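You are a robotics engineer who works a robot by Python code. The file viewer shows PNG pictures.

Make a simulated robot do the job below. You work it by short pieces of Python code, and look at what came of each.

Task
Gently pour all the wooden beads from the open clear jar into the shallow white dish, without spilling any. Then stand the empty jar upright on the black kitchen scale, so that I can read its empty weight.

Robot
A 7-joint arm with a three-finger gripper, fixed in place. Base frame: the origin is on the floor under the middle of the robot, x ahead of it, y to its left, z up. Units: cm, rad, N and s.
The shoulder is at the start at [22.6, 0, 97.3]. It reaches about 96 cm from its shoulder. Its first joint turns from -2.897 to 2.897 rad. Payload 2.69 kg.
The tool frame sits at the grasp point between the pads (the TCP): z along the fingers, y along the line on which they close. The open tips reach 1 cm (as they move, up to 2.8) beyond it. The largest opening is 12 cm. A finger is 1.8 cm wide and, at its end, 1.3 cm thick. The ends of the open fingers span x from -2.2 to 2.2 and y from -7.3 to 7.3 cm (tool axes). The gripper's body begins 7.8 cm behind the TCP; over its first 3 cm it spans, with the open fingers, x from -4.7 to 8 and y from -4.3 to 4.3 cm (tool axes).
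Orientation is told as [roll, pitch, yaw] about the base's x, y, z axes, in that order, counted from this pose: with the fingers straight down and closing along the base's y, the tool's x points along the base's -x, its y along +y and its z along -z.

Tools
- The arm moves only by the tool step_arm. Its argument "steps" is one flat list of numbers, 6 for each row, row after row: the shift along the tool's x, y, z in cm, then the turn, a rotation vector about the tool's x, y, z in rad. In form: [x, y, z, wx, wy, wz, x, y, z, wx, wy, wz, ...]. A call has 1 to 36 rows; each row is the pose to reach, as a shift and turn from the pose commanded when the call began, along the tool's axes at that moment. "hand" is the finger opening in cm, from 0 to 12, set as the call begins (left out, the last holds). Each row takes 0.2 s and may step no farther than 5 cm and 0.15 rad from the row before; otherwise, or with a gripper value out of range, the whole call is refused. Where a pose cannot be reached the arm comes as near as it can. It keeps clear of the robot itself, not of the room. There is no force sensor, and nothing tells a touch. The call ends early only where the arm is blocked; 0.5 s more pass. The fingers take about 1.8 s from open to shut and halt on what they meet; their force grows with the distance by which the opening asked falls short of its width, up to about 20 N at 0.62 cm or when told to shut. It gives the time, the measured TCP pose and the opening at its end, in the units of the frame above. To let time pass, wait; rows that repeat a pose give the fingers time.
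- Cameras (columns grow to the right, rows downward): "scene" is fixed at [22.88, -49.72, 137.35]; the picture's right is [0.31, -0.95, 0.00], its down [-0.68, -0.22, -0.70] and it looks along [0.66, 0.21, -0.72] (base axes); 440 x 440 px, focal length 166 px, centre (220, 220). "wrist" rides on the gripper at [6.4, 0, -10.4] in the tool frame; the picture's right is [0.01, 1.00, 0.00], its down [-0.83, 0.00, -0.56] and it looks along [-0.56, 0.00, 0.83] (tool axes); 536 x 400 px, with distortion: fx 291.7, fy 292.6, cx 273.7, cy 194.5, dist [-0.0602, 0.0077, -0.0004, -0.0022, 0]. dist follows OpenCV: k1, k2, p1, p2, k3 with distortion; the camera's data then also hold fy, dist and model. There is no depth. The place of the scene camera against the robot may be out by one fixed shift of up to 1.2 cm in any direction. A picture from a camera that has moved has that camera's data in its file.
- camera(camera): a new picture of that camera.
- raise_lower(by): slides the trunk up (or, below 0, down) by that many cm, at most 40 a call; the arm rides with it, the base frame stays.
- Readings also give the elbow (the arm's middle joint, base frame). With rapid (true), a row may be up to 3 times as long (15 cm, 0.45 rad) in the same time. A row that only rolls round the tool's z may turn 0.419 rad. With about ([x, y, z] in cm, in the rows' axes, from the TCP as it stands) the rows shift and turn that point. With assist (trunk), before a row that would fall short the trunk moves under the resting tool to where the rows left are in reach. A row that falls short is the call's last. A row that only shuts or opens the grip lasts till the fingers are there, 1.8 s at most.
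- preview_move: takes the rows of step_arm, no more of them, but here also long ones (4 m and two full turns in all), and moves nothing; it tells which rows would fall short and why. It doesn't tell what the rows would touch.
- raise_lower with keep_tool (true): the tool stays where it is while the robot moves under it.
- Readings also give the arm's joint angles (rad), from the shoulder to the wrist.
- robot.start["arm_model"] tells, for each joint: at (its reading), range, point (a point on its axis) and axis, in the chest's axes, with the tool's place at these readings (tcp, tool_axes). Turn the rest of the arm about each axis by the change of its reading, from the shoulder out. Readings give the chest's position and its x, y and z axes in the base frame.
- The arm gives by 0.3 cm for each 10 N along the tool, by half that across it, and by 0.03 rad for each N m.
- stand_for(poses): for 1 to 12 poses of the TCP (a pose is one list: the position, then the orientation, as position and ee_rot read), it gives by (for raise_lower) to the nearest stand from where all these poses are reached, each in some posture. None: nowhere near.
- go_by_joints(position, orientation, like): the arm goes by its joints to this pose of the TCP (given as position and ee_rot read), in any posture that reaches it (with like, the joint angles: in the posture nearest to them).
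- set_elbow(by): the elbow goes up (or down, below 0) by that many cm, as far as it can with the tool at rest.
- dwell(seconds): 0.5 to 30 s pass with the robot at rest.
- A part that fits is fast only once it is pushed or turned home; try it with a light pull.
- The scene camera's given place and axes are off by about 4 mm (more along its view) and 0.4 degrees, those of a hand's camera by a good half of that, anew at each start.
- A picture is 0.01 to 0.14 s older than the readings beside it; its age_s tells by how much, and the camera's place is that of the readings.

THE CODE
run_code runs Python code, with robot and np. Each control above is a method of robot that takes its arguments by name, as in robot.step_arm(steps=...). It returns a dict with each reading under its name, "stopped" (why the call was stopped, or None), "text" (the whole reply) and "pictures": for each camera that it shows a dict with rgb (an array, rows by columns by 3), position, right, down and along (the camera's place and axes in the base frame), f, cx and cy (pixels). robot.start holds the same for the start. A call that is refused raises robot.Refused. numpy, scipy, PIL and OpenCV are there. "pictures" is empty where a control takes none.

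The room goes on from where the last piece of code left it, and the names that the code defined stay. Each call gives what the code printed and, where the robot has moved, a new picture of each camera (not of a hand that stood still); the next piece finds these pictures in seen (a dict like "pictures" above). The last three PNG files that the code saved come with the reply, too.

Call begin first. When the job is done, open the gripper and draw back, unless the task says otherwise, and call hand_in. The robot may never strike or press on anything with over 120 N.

Request:
begin()

```text
The code runs in /workdir/runs/start0.
t: 0.0
position: [35.67, -26.53, 108.07]
ee_rot: [0.0, 0.001, -0.001]
opening: 12.0
joint angles: [-0.042, 1.986, 0.791, 1.986, 0.803, 2.011, 0.845]
elbow: [54.64, -1.42, 114.52]
trunk travel left (down, up): [-55.0, 6.3]
chest position: [12.64, -0.12, 97.32]
chest axes: [[1.0, -0.0004, 0.0], [0.0004, 1.0, 0.0], [0.0, 0.0, 1.0]]
at 0 s; pictures: scene, wrist
```

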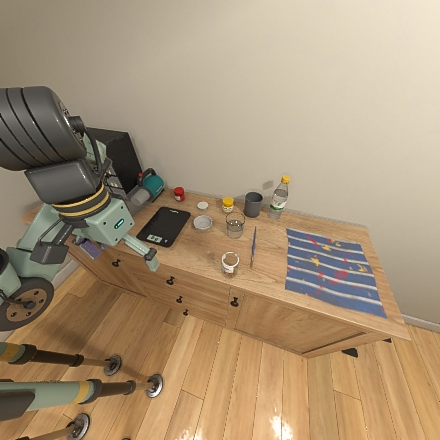

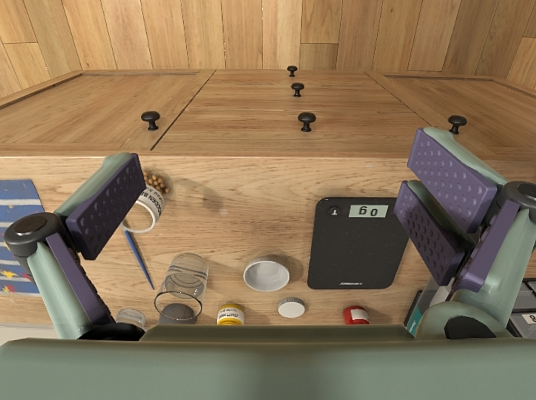

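```python
import cv2, json
from PIL import Image
s=robot.start
for k,v in s.items():
    if k!='pictures': print(k, v)
for k,p in s['pictures'].items():
    print(k,{a:b for a,b in p.items() if a!='rgb'})
def save(img,name,crop=None,z=3):
    if crop is not None:
        x0,y0,x1,y1=crop; img=img[y0:y1,x0:x1]
    img=cv2.resize(img,None,fx=z,fy=z,interpolation=cv2.INTER_CUBIC)
    Image.fromarray(img).save(name)
save(s['pictures']['scene']['rgb'],'a.png',(120,150,320,300),5)
save(s['pictures']['wrist']['rgb'],'b.png',(80,130,440,340),3)
```

```text
stopped None
text t: 0.0
position: [35.67, -26.53, 108.07]
ee_rot: [0.0, 0.001, -0.001]
opening: 12.0
joint angles: [-0.042, 1.986, 0.791, 1.986, 0.803, 2.011, 0.845]
elbow: [54.64, -1.42, 114.52]
trunk travel left (down, up): [-55.0, 6.3]
chest position: [12.64, -0.12, 97.32]
chest axes: [[1.0, -0.0004, 0.0], [0.0004, 1.0, 0.0], [0.0, 0.0, 1.0]]
t 0.0
position [35.67, -26.53, 108.07]
ee_rot [0.0, 0.001, -0.001]
opening 12.0
joint angles [-0.042, 1.986, 0.791, 1.986, 0.803, 2.011, 0.845]
elbow [54.64, -1.42, 114.52]
trunk travel left (down, up) [-55.0, 6.3]
chest position [12.64, -0.12, 97.32]
chest axes [[1.0, -0.0004, 0.0], [0.0004, 1.0, 0.0], [0.0, 0.0, 1.0]]
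arm_model {'at': [-0.04189, 1.98653, 0.79133, 1.98584, 0.80268, 2.00992, 0.84544], 'range': [[-2.86234, 2.86234], [-1.15192, 2.16421], [-2.56563, 2.56563], [0.03491, 2.56563], [-2.86234, 2.86234], [-2.00713, 2.00713], [-3.00197, 3.00197]], 'point': [[10.0, 0.0, 10.0], [10.0, 0.0, 0.0], [19.87, 0.41, 4.36], [42.01, -1.17, 16.8], [37.68, -9.87, 23.93], [22.97, -26.43, 34.34], [22.97, -26.44, 27.34]], 'axis': [[0.0, 0.0, -1.0], [0.0419, -0.9991, 0.0], [0.914, 0.0384, 0.4038], [0.3164, -0.6902, -0.6508], [-0.6008, -0.6767, 0.4256], [0.7479, -0.6639, 0.0002], [-0.0001, -0.0004, -1.0]], 'slides': [False, False, False, False, False, False, False], 'tcp': [22.97, -26.44, 10.8], 'tool_axes': [[-1.0, 0.0006, 0.0001], [0.0006, 1.0, -0.0004], [-0.0001, -0.0004, -1.0]]}
scene {'position': array([ 22.88, -49.72, 137.35]), 'right': array([ 0.308 , -0.9514,  0.    ]), 'down': array([-0.6832, -0.2212, -0.6959]), 'along': array([ 0.6621,  0.2143, -0.7181]), 'f': 165.6, 'cx': 220.0, 'cy': 220.0, 'age_s': 0.07}
wrist {'position': array([ 29.23, -26.46, 118.47]), 'right': array([-4.2e-03,  1.0e+00, -8.0e-04]), 'down': array([0.831 , 0.004 , 0.5562]), 'along': array([ 0.5562,  0.0017, -0.831 ]), 'f': 291.7, 'cx': 273.7, 'cy': 194.5, 'fy': 292.6, 'dist': array([-0.0602,  0.0077, -0.0004, -0.0022,  0.    ]), 'model': 'radial', 'age_s': 0.047}
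at 0 s; pictures: a.png, b.png
```

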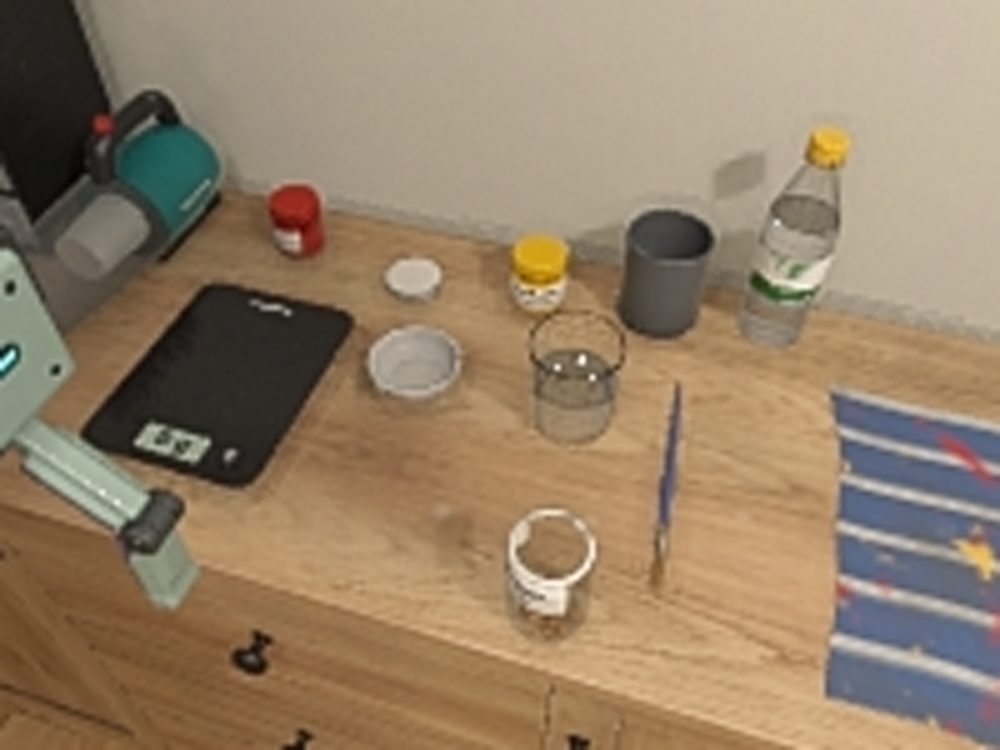

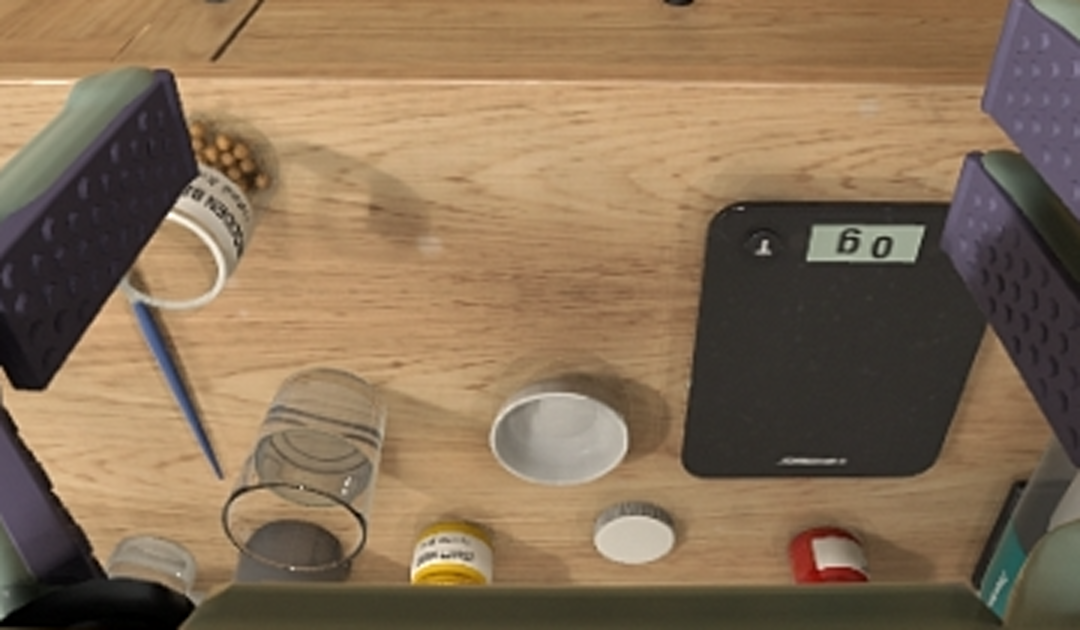

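```python
from scipy.spatial.transform import Rotation as Rot
R0=np.diag([-1.,1,-1])
def rpy2R(r): return Rot.from_euler('xyz',r).as_matrix()@R0
def R2rpy(R): return Rot.from_matrix(R@R0.T).as_euler('xyz')
def ray(p,uv):
    uv=np.array(uv,float)
    if 'dist' in p:
        K=np.array([[p['f'],0,p['cx']],[0,p['fy'],p['cy']],[0,0,1]])
        n=cv2.undistortPointsIter(uv.reshape(1,1,2),K,np.array(p['dist']),None,None,(3,50,1e-9)).ravel()
    else: n=(uv-[p['cx'],p['cy']])/p['f']
    d=p['right']*n[0]+p['down']*n[1]+p['along']
    return np.array(p['position']),d/np.linalg.norm(d)
def proj(p,X):
    X=np.atleast_2d(np.array(X,float))-p['position']
    c=np.stack([X@p['right'],X@p['down'],X@p['along']],1)
    n=c[:,:2]/c[:,2:]
    if 'dist' in p:
        k1,k2,p1,p2,k3=p['dist']; x,y=n.T; r2=x*x+y*y
        f=1+k1*r2+k2*r2**2+k3*r2**3
        xd=x*f+2*p1*x*y+p2*(r2+2*x*x); yd=y*f+p1*(r2+2*y*y)+2*p2*x*y
        return np.stack([xd*p['f']+p['cx'],yd*p['fy']+p['cy']],1)
    return n*p['f']+[p['cx'],p['cy']]
def tri(obs):
    A=np.zeros((3,3));b=np.zeros(3);rs=[ray(p,uv) for p,uv in obs]
    for o,d in rs:
        M=np.eye(3)-np.outer(d,d);A+=M;b+=M@o
    X=np.linalg.solve(A,b)
    return X,[round(float(np.linalg.norm(np.cross(X-o,d))),2) for o,d in rs]
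def onz(p,uv,z):
    o,d=ray(p,uv); return o+d*(z-o[2])/d[2]
np.set_printoptions(precision=2,suppress=True)
S0=s['pictures']['scene'];W0=s['pictures']['wrist']
def sa(u,v): return (120+(u+.5)/5-.5,150+(v+.5)/5-.5)
def wb(u,v): return (80+(u+.5)/3-.5,130+(v+.5)/3-.5)
for n,a,b in [('dish rim',(414,361),(560,437)),('lid',(414,275),(634,536)),('jar rim',(552,547),(173,258)),('glass rim',(578,343),(296,526)),('scale btn',(231,455),(763,244)),('disp',(173,443),(865,244)),('logo',(272,307),(812,462)),('brush tip',(678,382),(221,477))]:
    print(n,tri([(S0,sa(*a)),(W0,wb(*b))]))
```

```text
dish rim (array([ 66.92, -27.55,  86.02]), [0.04, 0.04])
lid (array([ 78.52, -22.8 ,  84.56]), [0.27, 0.27])
jar rim (array([ 51.72, -43.88,  89.16]), [0.39, 0.39])
glass rim (array([ 68.73, -41.22,  90.64]), [0.02, 0.02])
scale btn (array([ 53.11, -18.17,  86.55]), [0.14, 0.14])
disp (array([ 52.25, -13.92,  87.54]), [0.23, 0.23])
logo (array([ 68.22, -13.49,  86.91]), [0.14, 0.14])
brush tip (array([ 74.79, -49.37,  82.65]), [0.15, 0.15])
at 0 s; pictures: none, as the robot has not moved
```

```python
state={'p':np.array(s['position']),'R':rpy2R(s['ee_rot']),'last':s}
def upd(r):
    state['last']=r
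    state['p']=np.array(r['position']);state['R']=rpy2R(r['ee_rot'])
    return r
def rows_from(poses,p0=None,Rr=None):
    p0=state['p'] if p0 is None else p0; Rr=state['R'] if Rr is None else Rr
    out=[]
    for p,R in poses:
        out+=list(Rr.T@(np.array(p)-p0))+list(Rot.from_matrix(Rr.T@R).as_rotvec())
    return [float(x) for x in out]
def interp(p0,Ra,p1,Rb,dl=2.5,da=0.1,ease=False):
    p0=np.array(p0,float);p1=np.array(p1,float)
    rv=Rot.from_matrix(Ra.T@Rb).as_rotvec()
    n=int(max(1,np.ceil(np.linalg.norm(p1-p0)/dl),np.ceil(np.linalg.norm(rv)/da)))
    ts=np.arange(1,n+1)/n
    return [(p0+(p1-p0)*t,Ra@Rot.from_rotvec(rv*t).as_matrix()) for t in ts]
def brief(r):
    print('t',r['t'],'pos',r['position'],'rot',r['ee_rot'],'open',r['opening'],'q',r['joint angles'],'elbow',r['elbow'],'trunk',r.get('trunk travel left (down, up)'),'STOP' if r['stopped'] else '',r['stopped'] or '')
def run(poses,hand=None,**kw):
    r=None
    for i in range(0,len(poses),36):
        a=dict(steps=rows_from(poses[i:i+36]),**kw)
        if hand is not None: a['hand']=hand
        r=upd(robot.step_arm(**a))
        if r['stopped']: print(r['text']);break
    brief(r);return r
def move(p,R=None,dl=2.5,da=0.1,hand=None,**kw):
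    R=state['R'] if R is None else R
    return run(interp(state['p'],state['R'],p,R,dl,da),hand,**kw)
def cam(n='wrist'):
    return robot.camera(camera=n)['pictures'][n]
views={}
r=move([42,-42,104],rpy2R([0,0,0]))
print(r['text'])
views['w1']=cam()
save(views['w1']['rgb'],'a.png',None,2)
```

```text
t 1.9 pos [41.82, -41.89, 104.15] rot [0.003, 0.002, -0.002] open 12.0 q [0.253, 1.96, 1.129, 1.6, 1.129, 1.967, 1.11] elbow [53.49, -10.9, 112.21] trunk [-55.0, 6.3]  
t: 1.9
position: [41.82, -41.89, 104.15]
ee_rot: [0.003, 0.002, -0.002]
opening: 12.0
joint angles: [0.253, 1.96, 1.129, 1.6, 1.129, 1.967, 1.11]
elbow: [53.49, -10.9, 112.21]
joints allow a turn about the tool's z of: [1.92, -4.189]
trunk travel left (down, up): [-55.0, 6.3]
chest position: [12.64, -0.11, 97.32]
chest axes: [[1.0, 0.0, 0.0], [0.0, 1.0, -0.0002], [0.0, 0.0002, 1.0]]
at 2 s; pictures: scene, wrist, a.png
```

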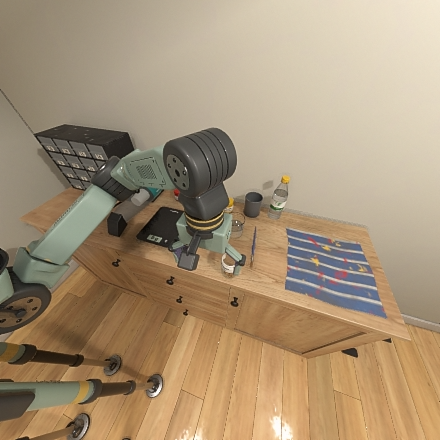

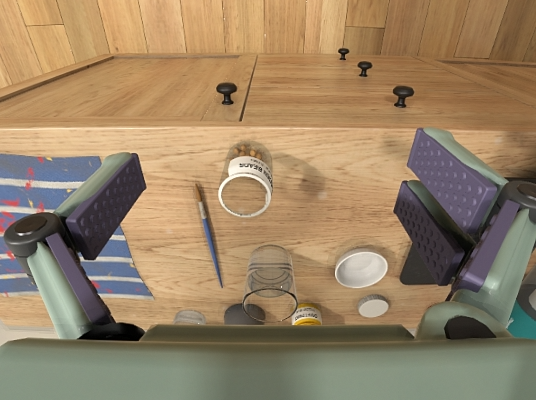

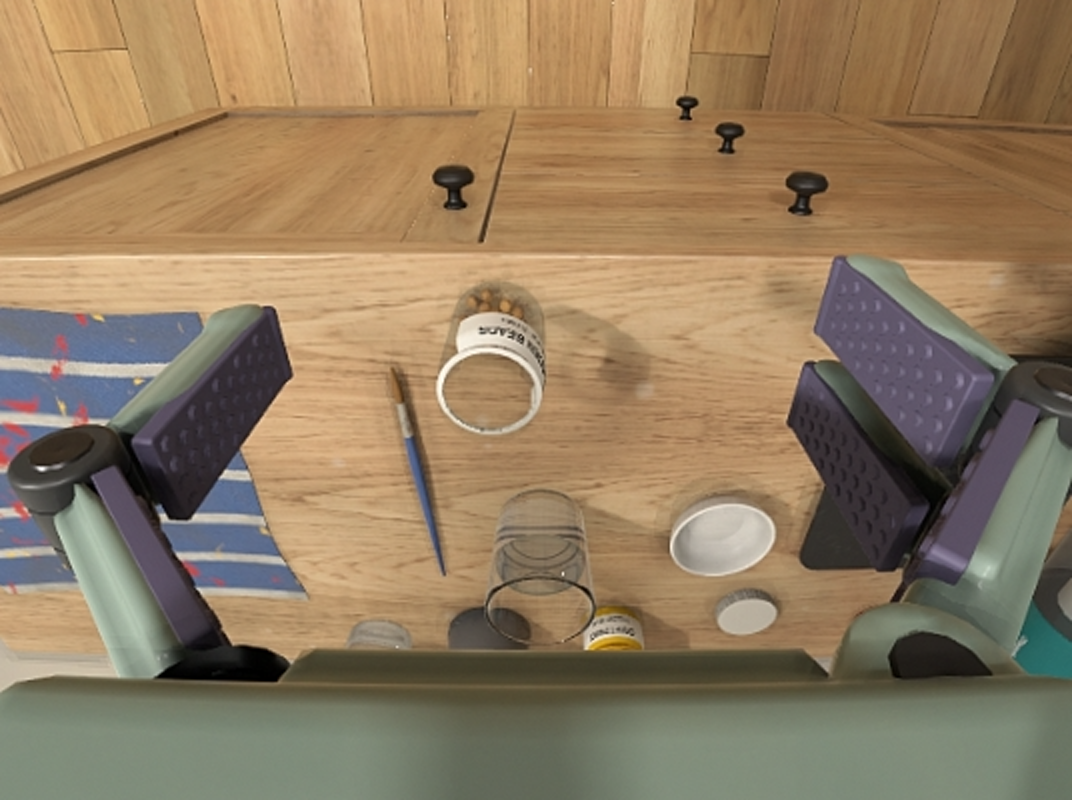

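```python
r=move([52,-43.5,100],rpy2R([0,0.5,0]))
views['w2']=cam()
save(views['w2']['rgb'],'a.png',None,2)
r=move([64,-27,99],rpy2R([0,0.5,0]))
views['w3']=cam()
save(views['w3']['rgb'],'b.png',None,2)
```

```text
t 3.4 pos [52.04, -43.51, 99.9] rot [-0.003, 0.504, 0.0] open 12.0 q [0.211, 1.827, 1.288, 1.173, 0.897, 1.939, 1.503] elbow [55.65, -10.41, 107.49] trunk [-55.0, 6.3]  
t 5.7 pos [64.21, -27.19, 99.25] rot [-0.005, 0.5, 0.002] open 12.0 q [-0.169, 1.923, 1.435, 1.197, 0.792, 2.011, 1.881] elbow [56.32, 2.18, 110.47] trunk [-55.0, 6.3]
at 6 s; pictures: scene, wrist, a.png, b.png
```

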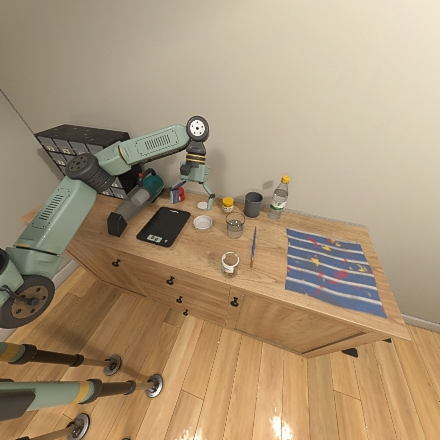

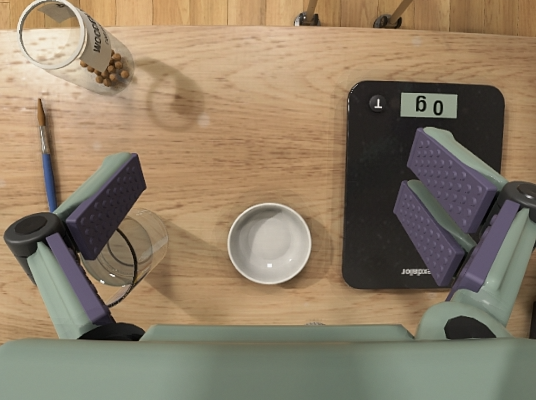

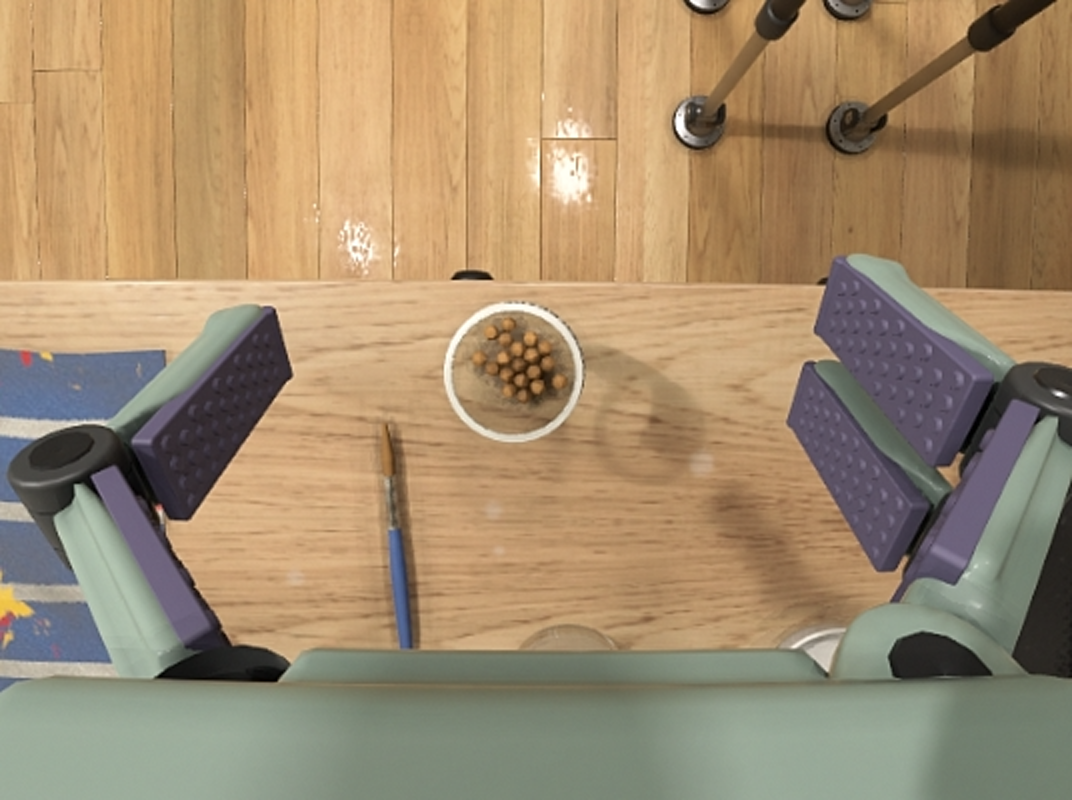

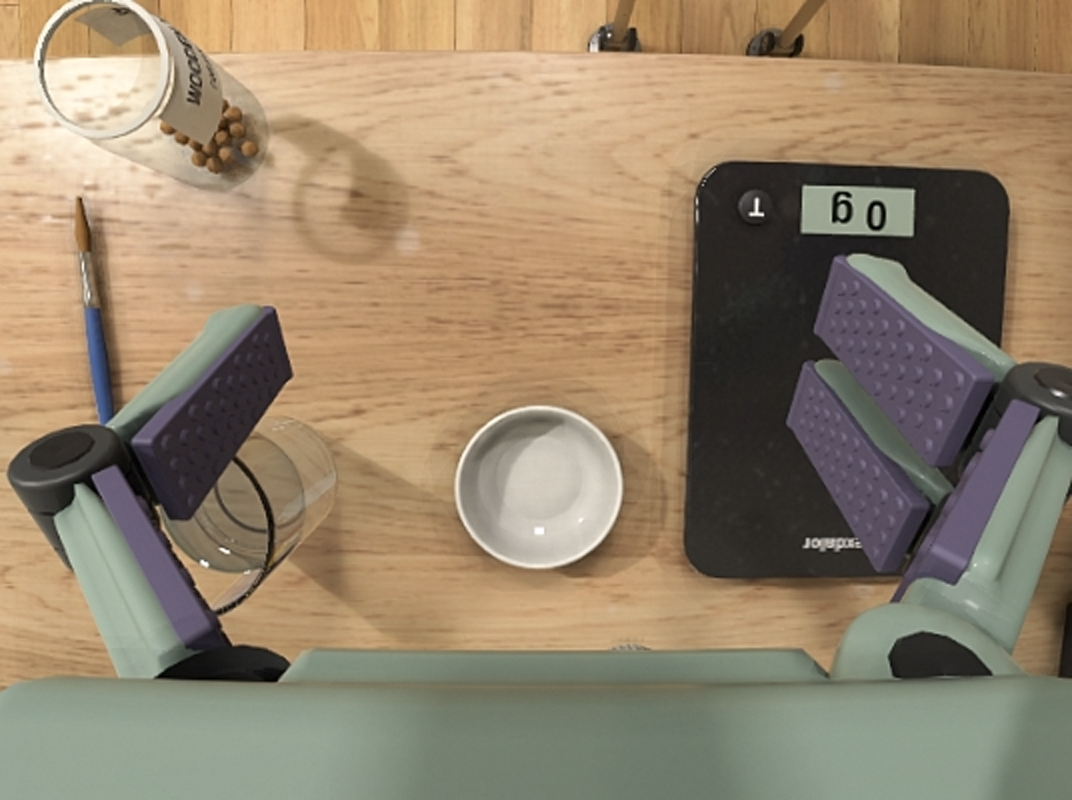

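```python
W1,W2,W3=views['w1'],views['w2'],views['w3']
def h(u,v): return ((u+.5)/2-.5,(v+.5)/2-.5)
print('brush hair tip',tri([(W1,h(392,366)),(W2,h(386,422)),(W3,h(79,197))]))
print('brush ferrule',tri([(W1,h(408,437)),(W2,h(394,528)),(W3,h(92,308))]))
print('spot',tri([(W0,wb(430,243)),(W1,h(644,390)),(W2,h(702,463)),(W3,h(407,241))]))
print('jar rim',tri([(W1,h(490,390)),(W2,h(513,371)),(W3,h(103,66))]))
print('dish rim',tri([(W0,wb(560,437)),(W1,h(722,538)),(W3,h(539,487))]))
print('btn',tri([(W0,wb(763,244)),(W3,h(756,208))]))
print('disp',tri([(W0,wb(865,244)),(W3,h(858,211))]))
save(W2['rgb'],'a.png',(207,135,307,235),9)
save(W3['rgb'],'b.png',(0,0,150,110),7)
save(W1['rgb'],'c.png',(195,130,295,230),9)
```

```text
brush hair tip (array([ 55.98, -52.23,  80.65]), [0.11, 0.11, 0.02])
brush ferrule (array([ 61.92, -51.86,  80.71]), [0.19, 0.09, 0.11])
spot (array([ 58.34, -34.74,  79.9 ]), [0.04, 0.17, 0.11, 0.08])
jar rim (array([ 52.74, -44.81,  88.36]), [0.11, 0.05, 0.06])
dish rim (array([ 70.98, -27.62,  82.52]), [0.05, 0.07, 0.11])
btn (array([ 56.88, -16.76,  81.8 ]), [0.09, 0.09])
disp (array([ 56.9 , -11.37,  81.74]), [0.02, 0.02])
at 6 s; pictures: a.png, b.png, c.png
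```

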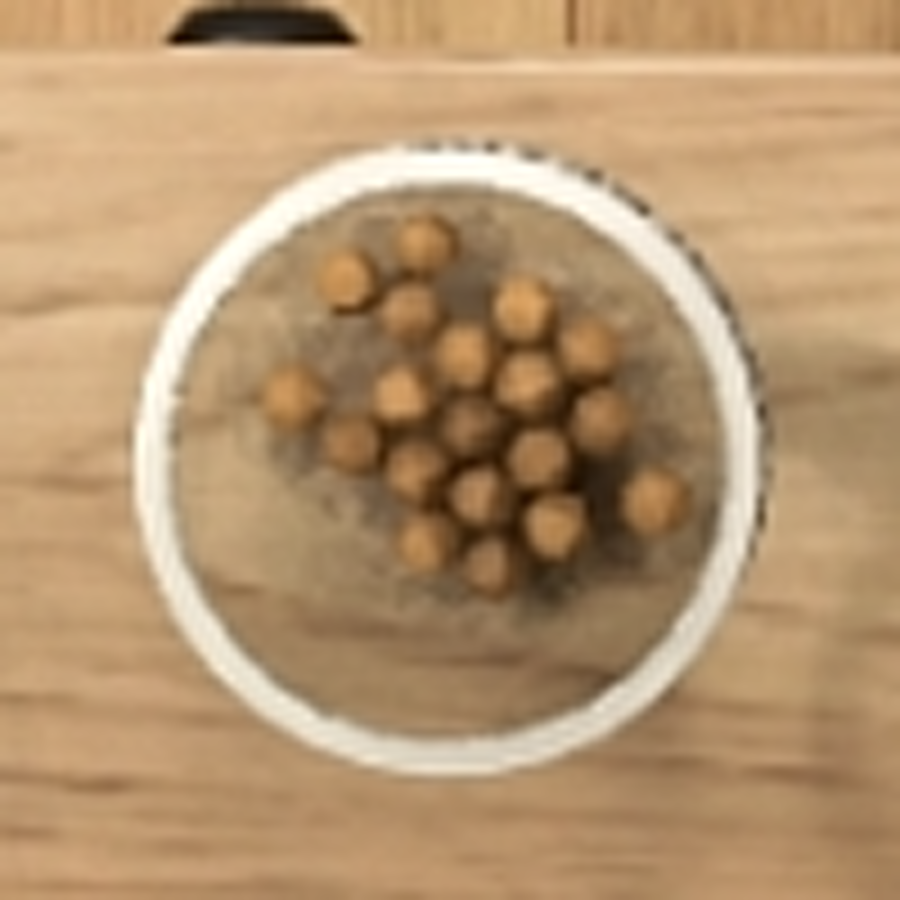

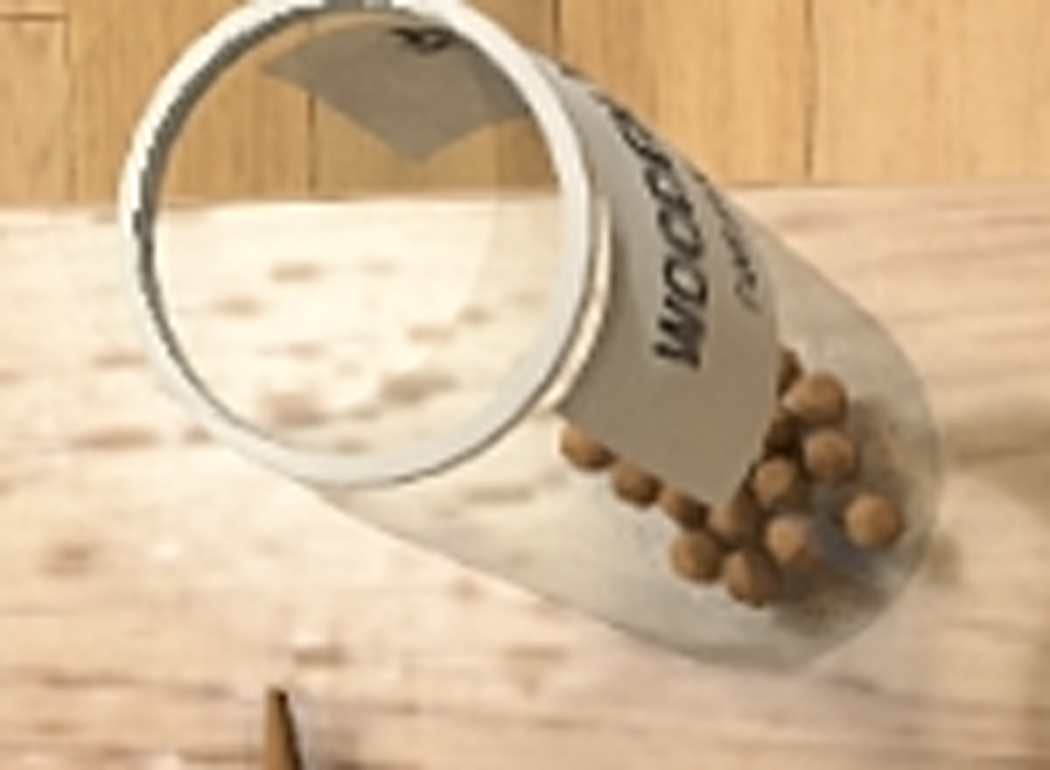

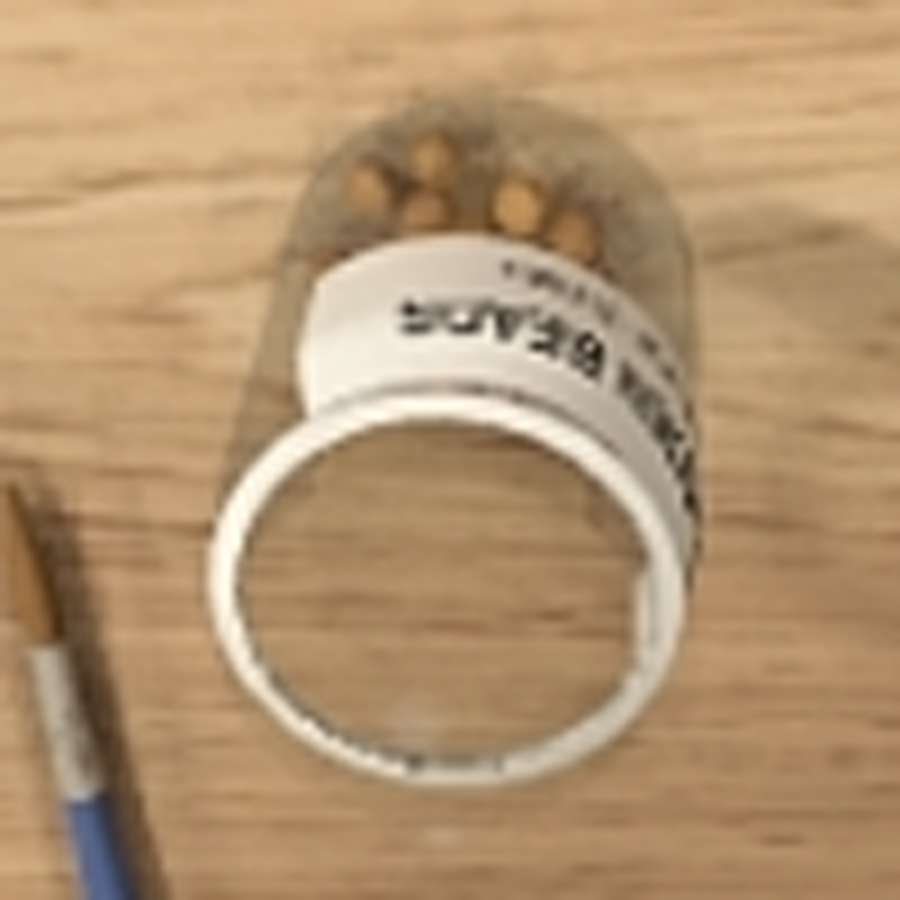

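```python
def fitcircle(obs,x0):
    from scipy.optimize import least_squares
    def res(x):
        o=[]
        for p,pts in obs:
            for uv in pts:
                P=onz(p,uv,x[2]); o.append(np.hypot(P[0]-x[0],P[1]-x[1])-x[3])
        return o
    r=least_squares(res,x0); return r.x,np.abs(r.fun).max()
def cz(x0,y0,z): return lambda u,v:(x0+(u+.5)/z-.5,y0+(v+.5)/z-.5)
a=cz(207,135,9);b=cz(0,0,7);c=cz(195,130,9)
print('jar rim outer',fitcircle([(W2,[a(134,465),a(450,777),a(762,465),a(226,686),a(672,686),a(226,240)]),(W1,[c(208,580),c(450,787),c(687,590),c(275,725),c(620,728)]),(W3,[b(119,200),b(165,85),b(165,385),b(270,468)])],[52.7,-44.8,88.4,2.8]))
print('dish rim outer',fitcircle([(W3,[h(455,487),h(623,487),h(539,405),h(539,569)]),(W1,[h(670,543),h(776,533),h(715,576),h(730,501)]),(W0,[wb(490,438),wb(629,437),wb(560,484),wb(560,391)])],[71,-27.6,82.5,4.1]))
print('glass rim',fitcircle([(W1,[h(485,608),h(596,610),h(540,577),h(541,646)]),(W0,[wb(223,520),wb(368,532),wb(285,483),wb(305,570)]),(W3,[h(272,530),h(240,460),h(250,588)])],[72,-43,89,3.3]))
print('scale corners',[onz(W3,h(*uv),81.7) for uv in [(695,160),(1012,172),(686,576)]], onz(W0,wb(935,476),81.7))
print('lid',tri([(W0,wb(634,536)),(W1,h(747,615))]))
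print('yellow base',onz(W0,wb(453,520),80),onz(W1,h(612,606),80),'red',onz(W0,wb(826,528),80),'vac',onz(W0,wb(1012,482),80))
print('edge',onz(W2,h(500,281),80),onz(W3,h(800,60),80))
for n,uv in [('red top',sa(295,203)),('yellow top',sa(541,258)),('vac handle',sa(130,105))]:
    print(n,[onz(S0,uv,z) for z in (84,86,95)])
M=s['arm_model'];q0=np.array(M['at']);QR=np.array(M['range']);PT=np.array(M['point']);AX=np.array(M['axis']);AX/=np.linalg.norm(AX,axis=1)[:,None]
TA=np.array(M['tool_axes']).T
def fk(q,ch=np.array([12.64,-0.11,97.32]),full=False):
    R=np.eye(3);t=np.zeros(3);pts=[];axs=[]
    for i in range(7):
        pts.append(R@PT[i]+t+ch);axs.append(R@AX[i])
        Ri=Rot.from_rotvec(AX[i]*(q[i]-q0[i])).as_matrix()
        t=R@(PT[i]-Ri@PT[i])+t;R=R@Ri
    p=R@np.array(M['tcp'])+t+ch
    return (p,R@TA,np.array(pts),np.array(axs)) if full else (p,R@TA)
p,R=fk(state['last']['joint angles']);print(p,R2rpy(R))
```

```text
jar rim outer (array([ 52.85, -44.84,  88.52,   2.79]), np.float64(0.21830088669601544))
dish rim outer (array([ 70.99, -27.62,  82.76,   4.25]), np.float64(0.14004684564292713))
glass rim (array([ 71.09, -42.12,  89.18,   3.98]), np.float64(0.18665402167362632))
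scale corners [array([ 54.55, -19.79,  81.7 ]), array([54.66, -3.04, 81.7 ]), array([ 75.98, -19.67,  81.7 ])] [75.98 -3.01 81.7 ]
lid (array([ 83.64, -22.55,  80.78]), [0.06, 0.06])
yellow base [ 82.85 -35.44  80.  ] [ 83.15 -35.51  80.  ] red [83.85 -8.57 80.  ] vac [78.93  3.79 80.  ]
edge [ 48.31 -45.97  80.  ] [ 48.69 -13.8   80.  ]
red top [array([86.59, -5.45, 84.  ]), array([84.21, -7.11, 86.  ]), array([ 73.46, -14.58,  95.  ])]
yellow top [array([ 85.84, -33.48,  84.  ]), array([ 83.48, -34.08,  86.  ]), array([ 72.86, -36.82,  95.  ])]
vac handle [array([98.91, 24.24, 84.  ]), array([96.06, 21.47, 86.  ]), array([83.23,  8.99, 95.  ])]
[ 64.18 -27.13  99.28] [-0.   0.5  0. ]
at 6 s; pictures: none, as the robot has not moved
```

```python
from scipy.optimize import least_squares
D=np.deg2rad
def Rhp(hd,al):
    # heading hd, fingers al below horizontal (deg), camera on top / mouth side
    hd=D(hd);al=D(al)
    f=np.array([np.cos(hd),np.sin(hd),0]);u=np.array([0,0,1.])
    z=f*np.cos(al)-u*np.sin(al);x=f*np.sin(al)+u*np.cos(al)
    return np.stack([x,np.cross(z,x),z],1)
def ik(p,R,qi,ch,it=60,k0=0.05):
    q=np.array(qi,float);mid=QR.mean(1);hw=(QR[:,1]-QR[:,0])/2
    for i in range(it):
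        pp,RR,pts,axs=fk(q,ch,True)
        e=np.r_[(p-pp)/30,Rot.from_matrix(R@RR.T).as_rotvec()]
        J=np.r_[np.cross(axs,pp-pts).T/30,axs.T]
        Jp=J.T@np.linalg.inv(J@J.T+1e-4*np.eye(6))
        g=-((q-mid)/hw)**7/hw*k0*5 if i<it-8 else np.zeros(7)
        dq=Jp@e+(np.eye(7)-Jp@J)@g
        dq*=min(1,0.3/np.abs(dq).max())
        q=np.clip(q+dq,QR[:,0],QR[:,1])
    return q,np.linalg.norm(e),np.minimum(q-QR[:,0],QR[:,1]-q).min(),pts[3]
JAR=np.array([52.85,-44.84]);DISH=np.array([71.0,-27.62])
rng=np.random.default_rng(0)
import time;t0=time.time()
for chz in (97.3,103):
  ch=np.array([12.64,-0.11,chz])
  for hd in (30,50,-140):
    f=np.array([np.cos(D(hd)),np.sin(D(hd))])
    sols=[]
    for k in range(8):
        qi=rng.uniform(QR[:,0],QR[:,1])*0.7
        q,e,m,el=ik(np.r_[DISH-2*f,88.5],Rhp(hd,155),qi,ch,50)
        if e<0.005 and el[2]>95: sols.append((m,q,el))
    sols.sort(key=lambda x:-x[0])
    print(chz,hd,[(round(m,2),q,el) for m,q,el in sols[:2]])
print(time.time()-t0)
```

```text
97.3 30 [(np.float64(0.19), array([-0.18,  1.73,  1.86,  0.93,  0.19,  1.82, -1.3 ]), array([ 58.37,   2.86, 102.05])), (np.float64(0.18), array([-0.19,  1.68,  1.76,  0.93,  0.27,  1.83, -1.35]), array([ 58.49,   3.22, 100.71]))]
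97.3 50 []
97.3 -140 []
103 30 [(np.float64(0.21), array([-0.18,  1.6 ,  1.78,  0.92,  0.34,  1.8 , -1.29]), array([ 58.67,   3.04, 103.26])), (np.float64(0.1), array([-0.18,  1.38,  1.33,  0.92, -2.41, -1.91,  1.65]), array([58.18,  2.84, 96.96]))]
103 50 [(np.float64(0.42), array([-0.38,  1.75,  1.95,  1.26,  0.1 ,  1.35, -1.34]), array([ 57.01,   9.96, 108.07])), (np.float64(0.0), array([ 0.53,  2.04, -2.57,  1.26, -1.31,  1.89, -0.61]), array([ 52.35, -15.45, 116.78]))]
103 -140 [(np.float64(0.55), array([ 1.73,  1.4 , -1.53,  1.72,  2.32, -0.86, -1.06]), array([ 20.33, -35.68,  96.85])), (np.float64(0.43), array([ 1.7 ,  1.74, -1.83,  1.72, -0.22,  0.69,  1.66]), array([ 21.55, -35.91, 108.01]))]
1.216738224029541
at 6 s; pictures: none, as the robot has not moved
```

```python
def sim(keys,q,ch):
    p,R=fk(q,ch)
    for name,pk,Rk in keys:
        worst=9;we=0
        for pp,RR in interp(p,R,pk,Rk,4,0.2):
            q,e,m,el=ik(pp,RR,q,ch,14,0.02);worst=min(worst,m);we=max(we,e)
        p,R=np.array(pk,float),Rk
        print(f'{name:10s}',q,'margin %.2f err %.3f'%(worst,we),'elbow',el,'wrist',fk(q,ch,True)[2][5])
    return q
ch=np.array([12.64,-0.11,102.])
qn=np.array(state['last']['joint angles'])
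HP=-160;f=np.array([np.cos(D(HP)),np.sin(D(HP))])
for HG in (0,-20,25):
    print('HG',HG)
    g=np.array([np.cos(D(HG)),np.sin(D(HG))])
    keys=[('up',[55,-35,102],Rhp(180,90)),('yaw',[50,-40,102],Rhp(-90,90)),('yaw',[48,-44,102],Rhp(HG,80)),('pre',np.r_[JAR-9*g,92],Rhp(HG,22)),('grasp',np.r_[JAR,84],Rhp(HG,22)),('lift',np.r_[JAR,95],Rhp(HG,22)),
      ('tilt',[58,-30,96],Rhp(HG,80)),('yaw',[60,-28,96],Rhp(-90,80)),('yaw',[62,-28,96],Rhp(HP,80)),('over',np.r_[DISH-6*f,88],Rhp(HP,100)),('pour',np.r_[DISH-2*f,88],Rhp(HP,155)),
      ('back',[62,-25,96],Rhp(HP,90)),('yaw',[60,-20,96],Rhp(-90,85)),('yaw',[60,-20,96],Rhp(30,85)),('scale',[66,-11.5,92],Rhp(40,22)),('down',[66,-11.5,86],Rhp(40,22))]
    sim(keys,qn,ch)
```

```text
HG 0
up         [-0.13  2.03  1.35  1.69  1.08  1.71  1.49] margin 0.11 err 0.000 elbow [ 54.69   0.53 118.76] wrist [ 54.99 -35.   125.54]
yaw        [ 0.04  2.01  1.35  1.66  1.1   1.73 -0.22] margin 0.14 err 0.000 elbow [ 54.65  -4.9  118.15] wrist [ 50.   -40.   125.54]
yaw        [ 0.2   2.03  1.37  1.65  1.26  1.77 -1.9 ] margin 0.14 err 0.000 elbow [ 53.38  -9.73 118.46] wrist [ 43.91 -43.99 125.18]
pre        [ 0.71  2.1   1.99  2.    1.87  2.01 -2.54] margin 0.00 err 0.002 elbow [ 44.75 -23.24 118.87] wrist [ 22.03 -44.83 100.82]
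grasp      [ 0.6   1.96  2.14  1.94  2.11  1.87 -2.51] margin 0.03 err 0.000 elbow [ 49.1  -21.69 113.94] wrist [ 31.03 -44.83  92.82]
lift       [ 0.48  2.1   1.91  1.98  2.03  1.93 -2.32] margin 0.06 err 0.000 elbow [ 49.25 -17.6  119.15] wrist [ 31.02 -44.83 103.82]
tilt       [-0.26  1.84  1.29  1.94  1.39  1.75 -1.72] margin 0.08 err 0.000 elbow [ 56.78   5.46 112.57] wrist [ 53.91 -29.99 119.18]
yaw        [-0.39  1.71  1.22  1.9   1.31  1.68 -0.  ] margin 0.28 err 0.000 elbow [ 56.67  10.41 108.26] wrist [ 60.   -23.91 119.18]
yaw        [-0.3   1.75  1.29  1.67  1.18  1.79  1.33] margin 0.22 err 0.000 elbow [ 57.32   7.13 109.29] wrist [ 65.84 -26.6  119.18]
over       [-0.27  1.77  1.55  1.49  1.55  1.61  1.57] margin 0.25 err 0.000 elbow [ 57.58   5.79 109.24] wrist [ 72.79 -26.97 111.18]
pour       [-0.05  1.93  1.94  1.97  2.26  1.83  0.88] margin 0.18 err 0.000 elbow [ 56.92  -1.79 113.41] wrist [ 52.83 -34.23  97.95]
back       [-0.39  1.82  1.3   1.82  1.26  1.76  1.3 ] margin 0.22 err 0.000 elbow [ 56.02   9.81 111.77] wrist [ 62.   -25.   119.54]
yaw        [-0.62  1.88  1.29  2.    1.16  1.6   0.13] margin 0.28 err 0.000 elbow [ 52.23  16.94 113.92] wrist [ 60.   -17.95 119.45]
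yaw        [-0.56  1.95  1.33  2.    1.2   1.65 -2.02] margin 0.21 err 0.000 elbow [ 52.47  14.55 116.26] wrist [ 58.22 -21.01 119.45]
scale      [-0.27  2.12  1.91  2.27  1.94  2.01 -2.58] margin 0.00 err 0.001 elbow [ 53.67   4.89 119.9 ] wrist [ 49.27 -25.52 100.82]
down       [-0.19  2.02  2.06  2.25  2.01  2.   -2.68] margin 0.00 err 0.000 elbow [ 55.77   2.93 116.19] wrist [ 49.27 -25.52  94.82]
HG -20
up         [-0.13  2.03  1.35  1.69  1.08  1.71  1.49] margin 0.11 err 0.000 elbow [ 54.69   0.53 118.76] wrist [ 54.99 -35.   125.54]
yaw        [ 0.04  2.01  1.35  1.66  1.1   1.73 -0.22] margin 0.14 err 0.000 elbow [ 54.65  -4.9  118.15] wrist [ 50.   -40.   125.54]
yaw        [ 0.16  2.01  1.34  1.69  1.28  1.73 -1.56] margin 0.15 err 0.000 elbow [ 53.97  -8.52 118.  ] wrist [ 44.16 -42.59 125.18]
pre        [ 0.42  2.02  1.82  2.35  2.22  1.97 -2.37] margin 0.04 err 0.000 elbow [ 51.06 -16.72 116.99] wrist [ 23.89 -34.28 100.82]
grasp      [ 0.37  1.9   2.04  2.18  2.49  1.77 -2.31] margin 0.09 err 0.000 elbow [ 53.76 -15.52 112.13] wrist [ 32.35 -37.36  92.82]
lift       [ 0.24  2.01  1.75  2.21  2.34  1.79 -2.11] margin 0.15 err 0.000 elbow [ 53.72 -11.23 116.79] wrist [ 32.34 -37.36 103.82]
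tilt       [-0.29  1.81  1.26  1.96  1.4   1.72 -1.36] margin 0.19 err 0.000 elbow [ 56.89   6.64 111.46] wrist [ 54.16 -28.59 119.18]
yaw        [-0.39  1.71  1.22  1.9   1.31  1.68 -0.  ] margin 0.30 err 0.000 elbow [ 56.65  10.44 108.35] wrist [ 60.   -23.91 119.18]
yaw        [-0.3   1.75  1.29  1.67  1.18  1.79  1.33] margin 0.22 err 0.000 elbow [ 57.32   7.13 109.3 ] wrist [ 65.84 -26.6  119.18]
over       [-0.27  1.77  1.55  1.49  1.55  1.61  1.57] margin 0.25 err 0.000 elbow [ 57.58   5.79 109.24] wrist [ 72.79 -26.97 111.18]
pour       [-0.05  1.93  1.94  1.97  2.26  1.83  0.88] margin 0.18 err 0.000 elbow [ 56.92  -1.79 113.41] wrist [ 52.83 -34.23  97.95]
back       [-0.39  1.82  1.3   1.82  1.26  1.76  1.3 ] margin 0.22 err 0.000 elbow [ 56.02   9.81 111.77] wrist [ 62.   -25.   119.54]
yaw        [-0.62  1.88  1.29  2.    1.16  1.6   0.13] margin 0.28 err 0.000 elbow [ 52.23  16.94 113.92] wrist [ 60.   -17.95 119.45]
yaw        [-0.56  1.95  1.33  2.    1.2   1.65 -2.02] margin 0.21 err 0.000 elbow [ 52.47  14.55 116.26] wrist [ 58.22 -21.01 119.45]
scale      [-0.27  2.12  1.91  2.27  1.94  2.01 -2.58] margin 0.00 err 0.001 elbow [ 53.67   4.89 119.9 ] wrist [ 49.27 -25.52 100.82]
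down       [-0.19  2.02  2.06  2.25  2.01  2.   -2.68] margin 0.00 err 0.000 elbow [ 55.77   2.93 116.19] wrist [ 49.27 -25.52  94.82]
HG 25
up         [-0.13  2.03  1.35  1.69  1.08  1.71  1.49] margin 0.11 err 0.000 elbow [ 54.69   0.53 118.76] wrist [ 54.99 -35.   125.54]
yaw        [ 0.04  2.01  1.35  1.66  1.1   1.73 -0.22] margin 0.14 err 0.000 elbow [ 54.65  -4.9  118.15] wrist [ 50.   -40.   125.54]
yaw        [ 0.24  2.04  1.41  1.59  1.23  1.83 -2.31] margin 0.13 err 0.000 elbow [ 52.78 -11.17 118.66] wrist [ 44.29 -45.71 125.18]
pre        [ 1.01  2.1   2.31  1.49  1.51  2.01 -2.55] margin 0.00 err 0.009 elbow [ 37.67 -28.78 118.14] wrist [ 24.91 -57.85 100.82]
grasp      [ 0.83  1.98  2.32  1.58  1.68  1.91 -2.62] margin 0.02 err 0.000 elbow [ 43.74 -26.86 114.15] wrist [ 33.06 -54.05  92.82]
lift       [ 0.74  2.14  2.17  1.61  1.66  2.01 -2.47] margin 0.00 err 0.000 elbow [ 43.73 -23.44 119.86] wrist [ 33.06 -54.05 103.82]
tilt       [-0.23  1.91  1.36  1.89  1.33  1.75 -2.13] margin 0.00 err 0.000 elbow [ 56.22   4.13 114.75] wrist [ 54.29 -31.72 119.18]
yaw        [-0.4   1.72  1.22  1.9   1.31  1.67 -0.  ] margin 0.27 err 0.000 elbow [ 56.62  10.47 108.46] wrist [ 60.   -23.91 119.18]
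yaw        [-0.3   1.75  1.29  1.67  1.18  1.79  1.33] margin 0.22 err 0.000 elbow [ 57.31   7.13 109.32] wrist [ 65.84 -26.6  119.18]
over       [-0.27  1.77  1.55  1.49  1.55  1.61  1.57] margin 0.25 err 0.000 elbow [ 57.58   5.79 109.25] wrist [ 72.79 -26.97 111.18]
pour       [-0.05  1.93  1.94  1.97  2.26  1.83  0.88] margin 0.18 err 0.000 elbow [ 56.92  -1.79 113.41] wrist [ 52.83 -34.23  97.95]
back       [-0.39  1.82  1.3   1.82  1.26  1.76  1.3 ] margin 0.22 err 0.000 elbow [ 56.02   9.81 111.77] wrist [ 62.   -25.   119.54]
yaw        [-0.62  1.88  1.29  2.    1.16  1.6   0.13] margin 0.28 err 0.000 elbow [ 52.23  16.94 113.92] wrist [ 60.   -17.95 119.45]
yaw        [-0.56  1.95  1.33  2.    1.2   1.65 -2.02] margin 0.21 err 0.000 elbow [ 52.47  14.55 116.26] wrist [ 58.22 -21.01 119.45]
scale      [-0.27  2.12  1.91  2.27  1.94  2.01 -2.58] margin 0.00 err 0.001 elbow [ 53.67   4.89 119.9 ] wrist [ 49.27 -25.52 100.82]
down       [-0.19  2.02  2.06  2.25  2.01  2.   -2.68] margin 0.00 err 0.000 elbow [ 55.77   2.93 116.19] wrist [ 49.27 -25.52  94.82]
at 6 s; pictures: none, as the robot has not moved
```

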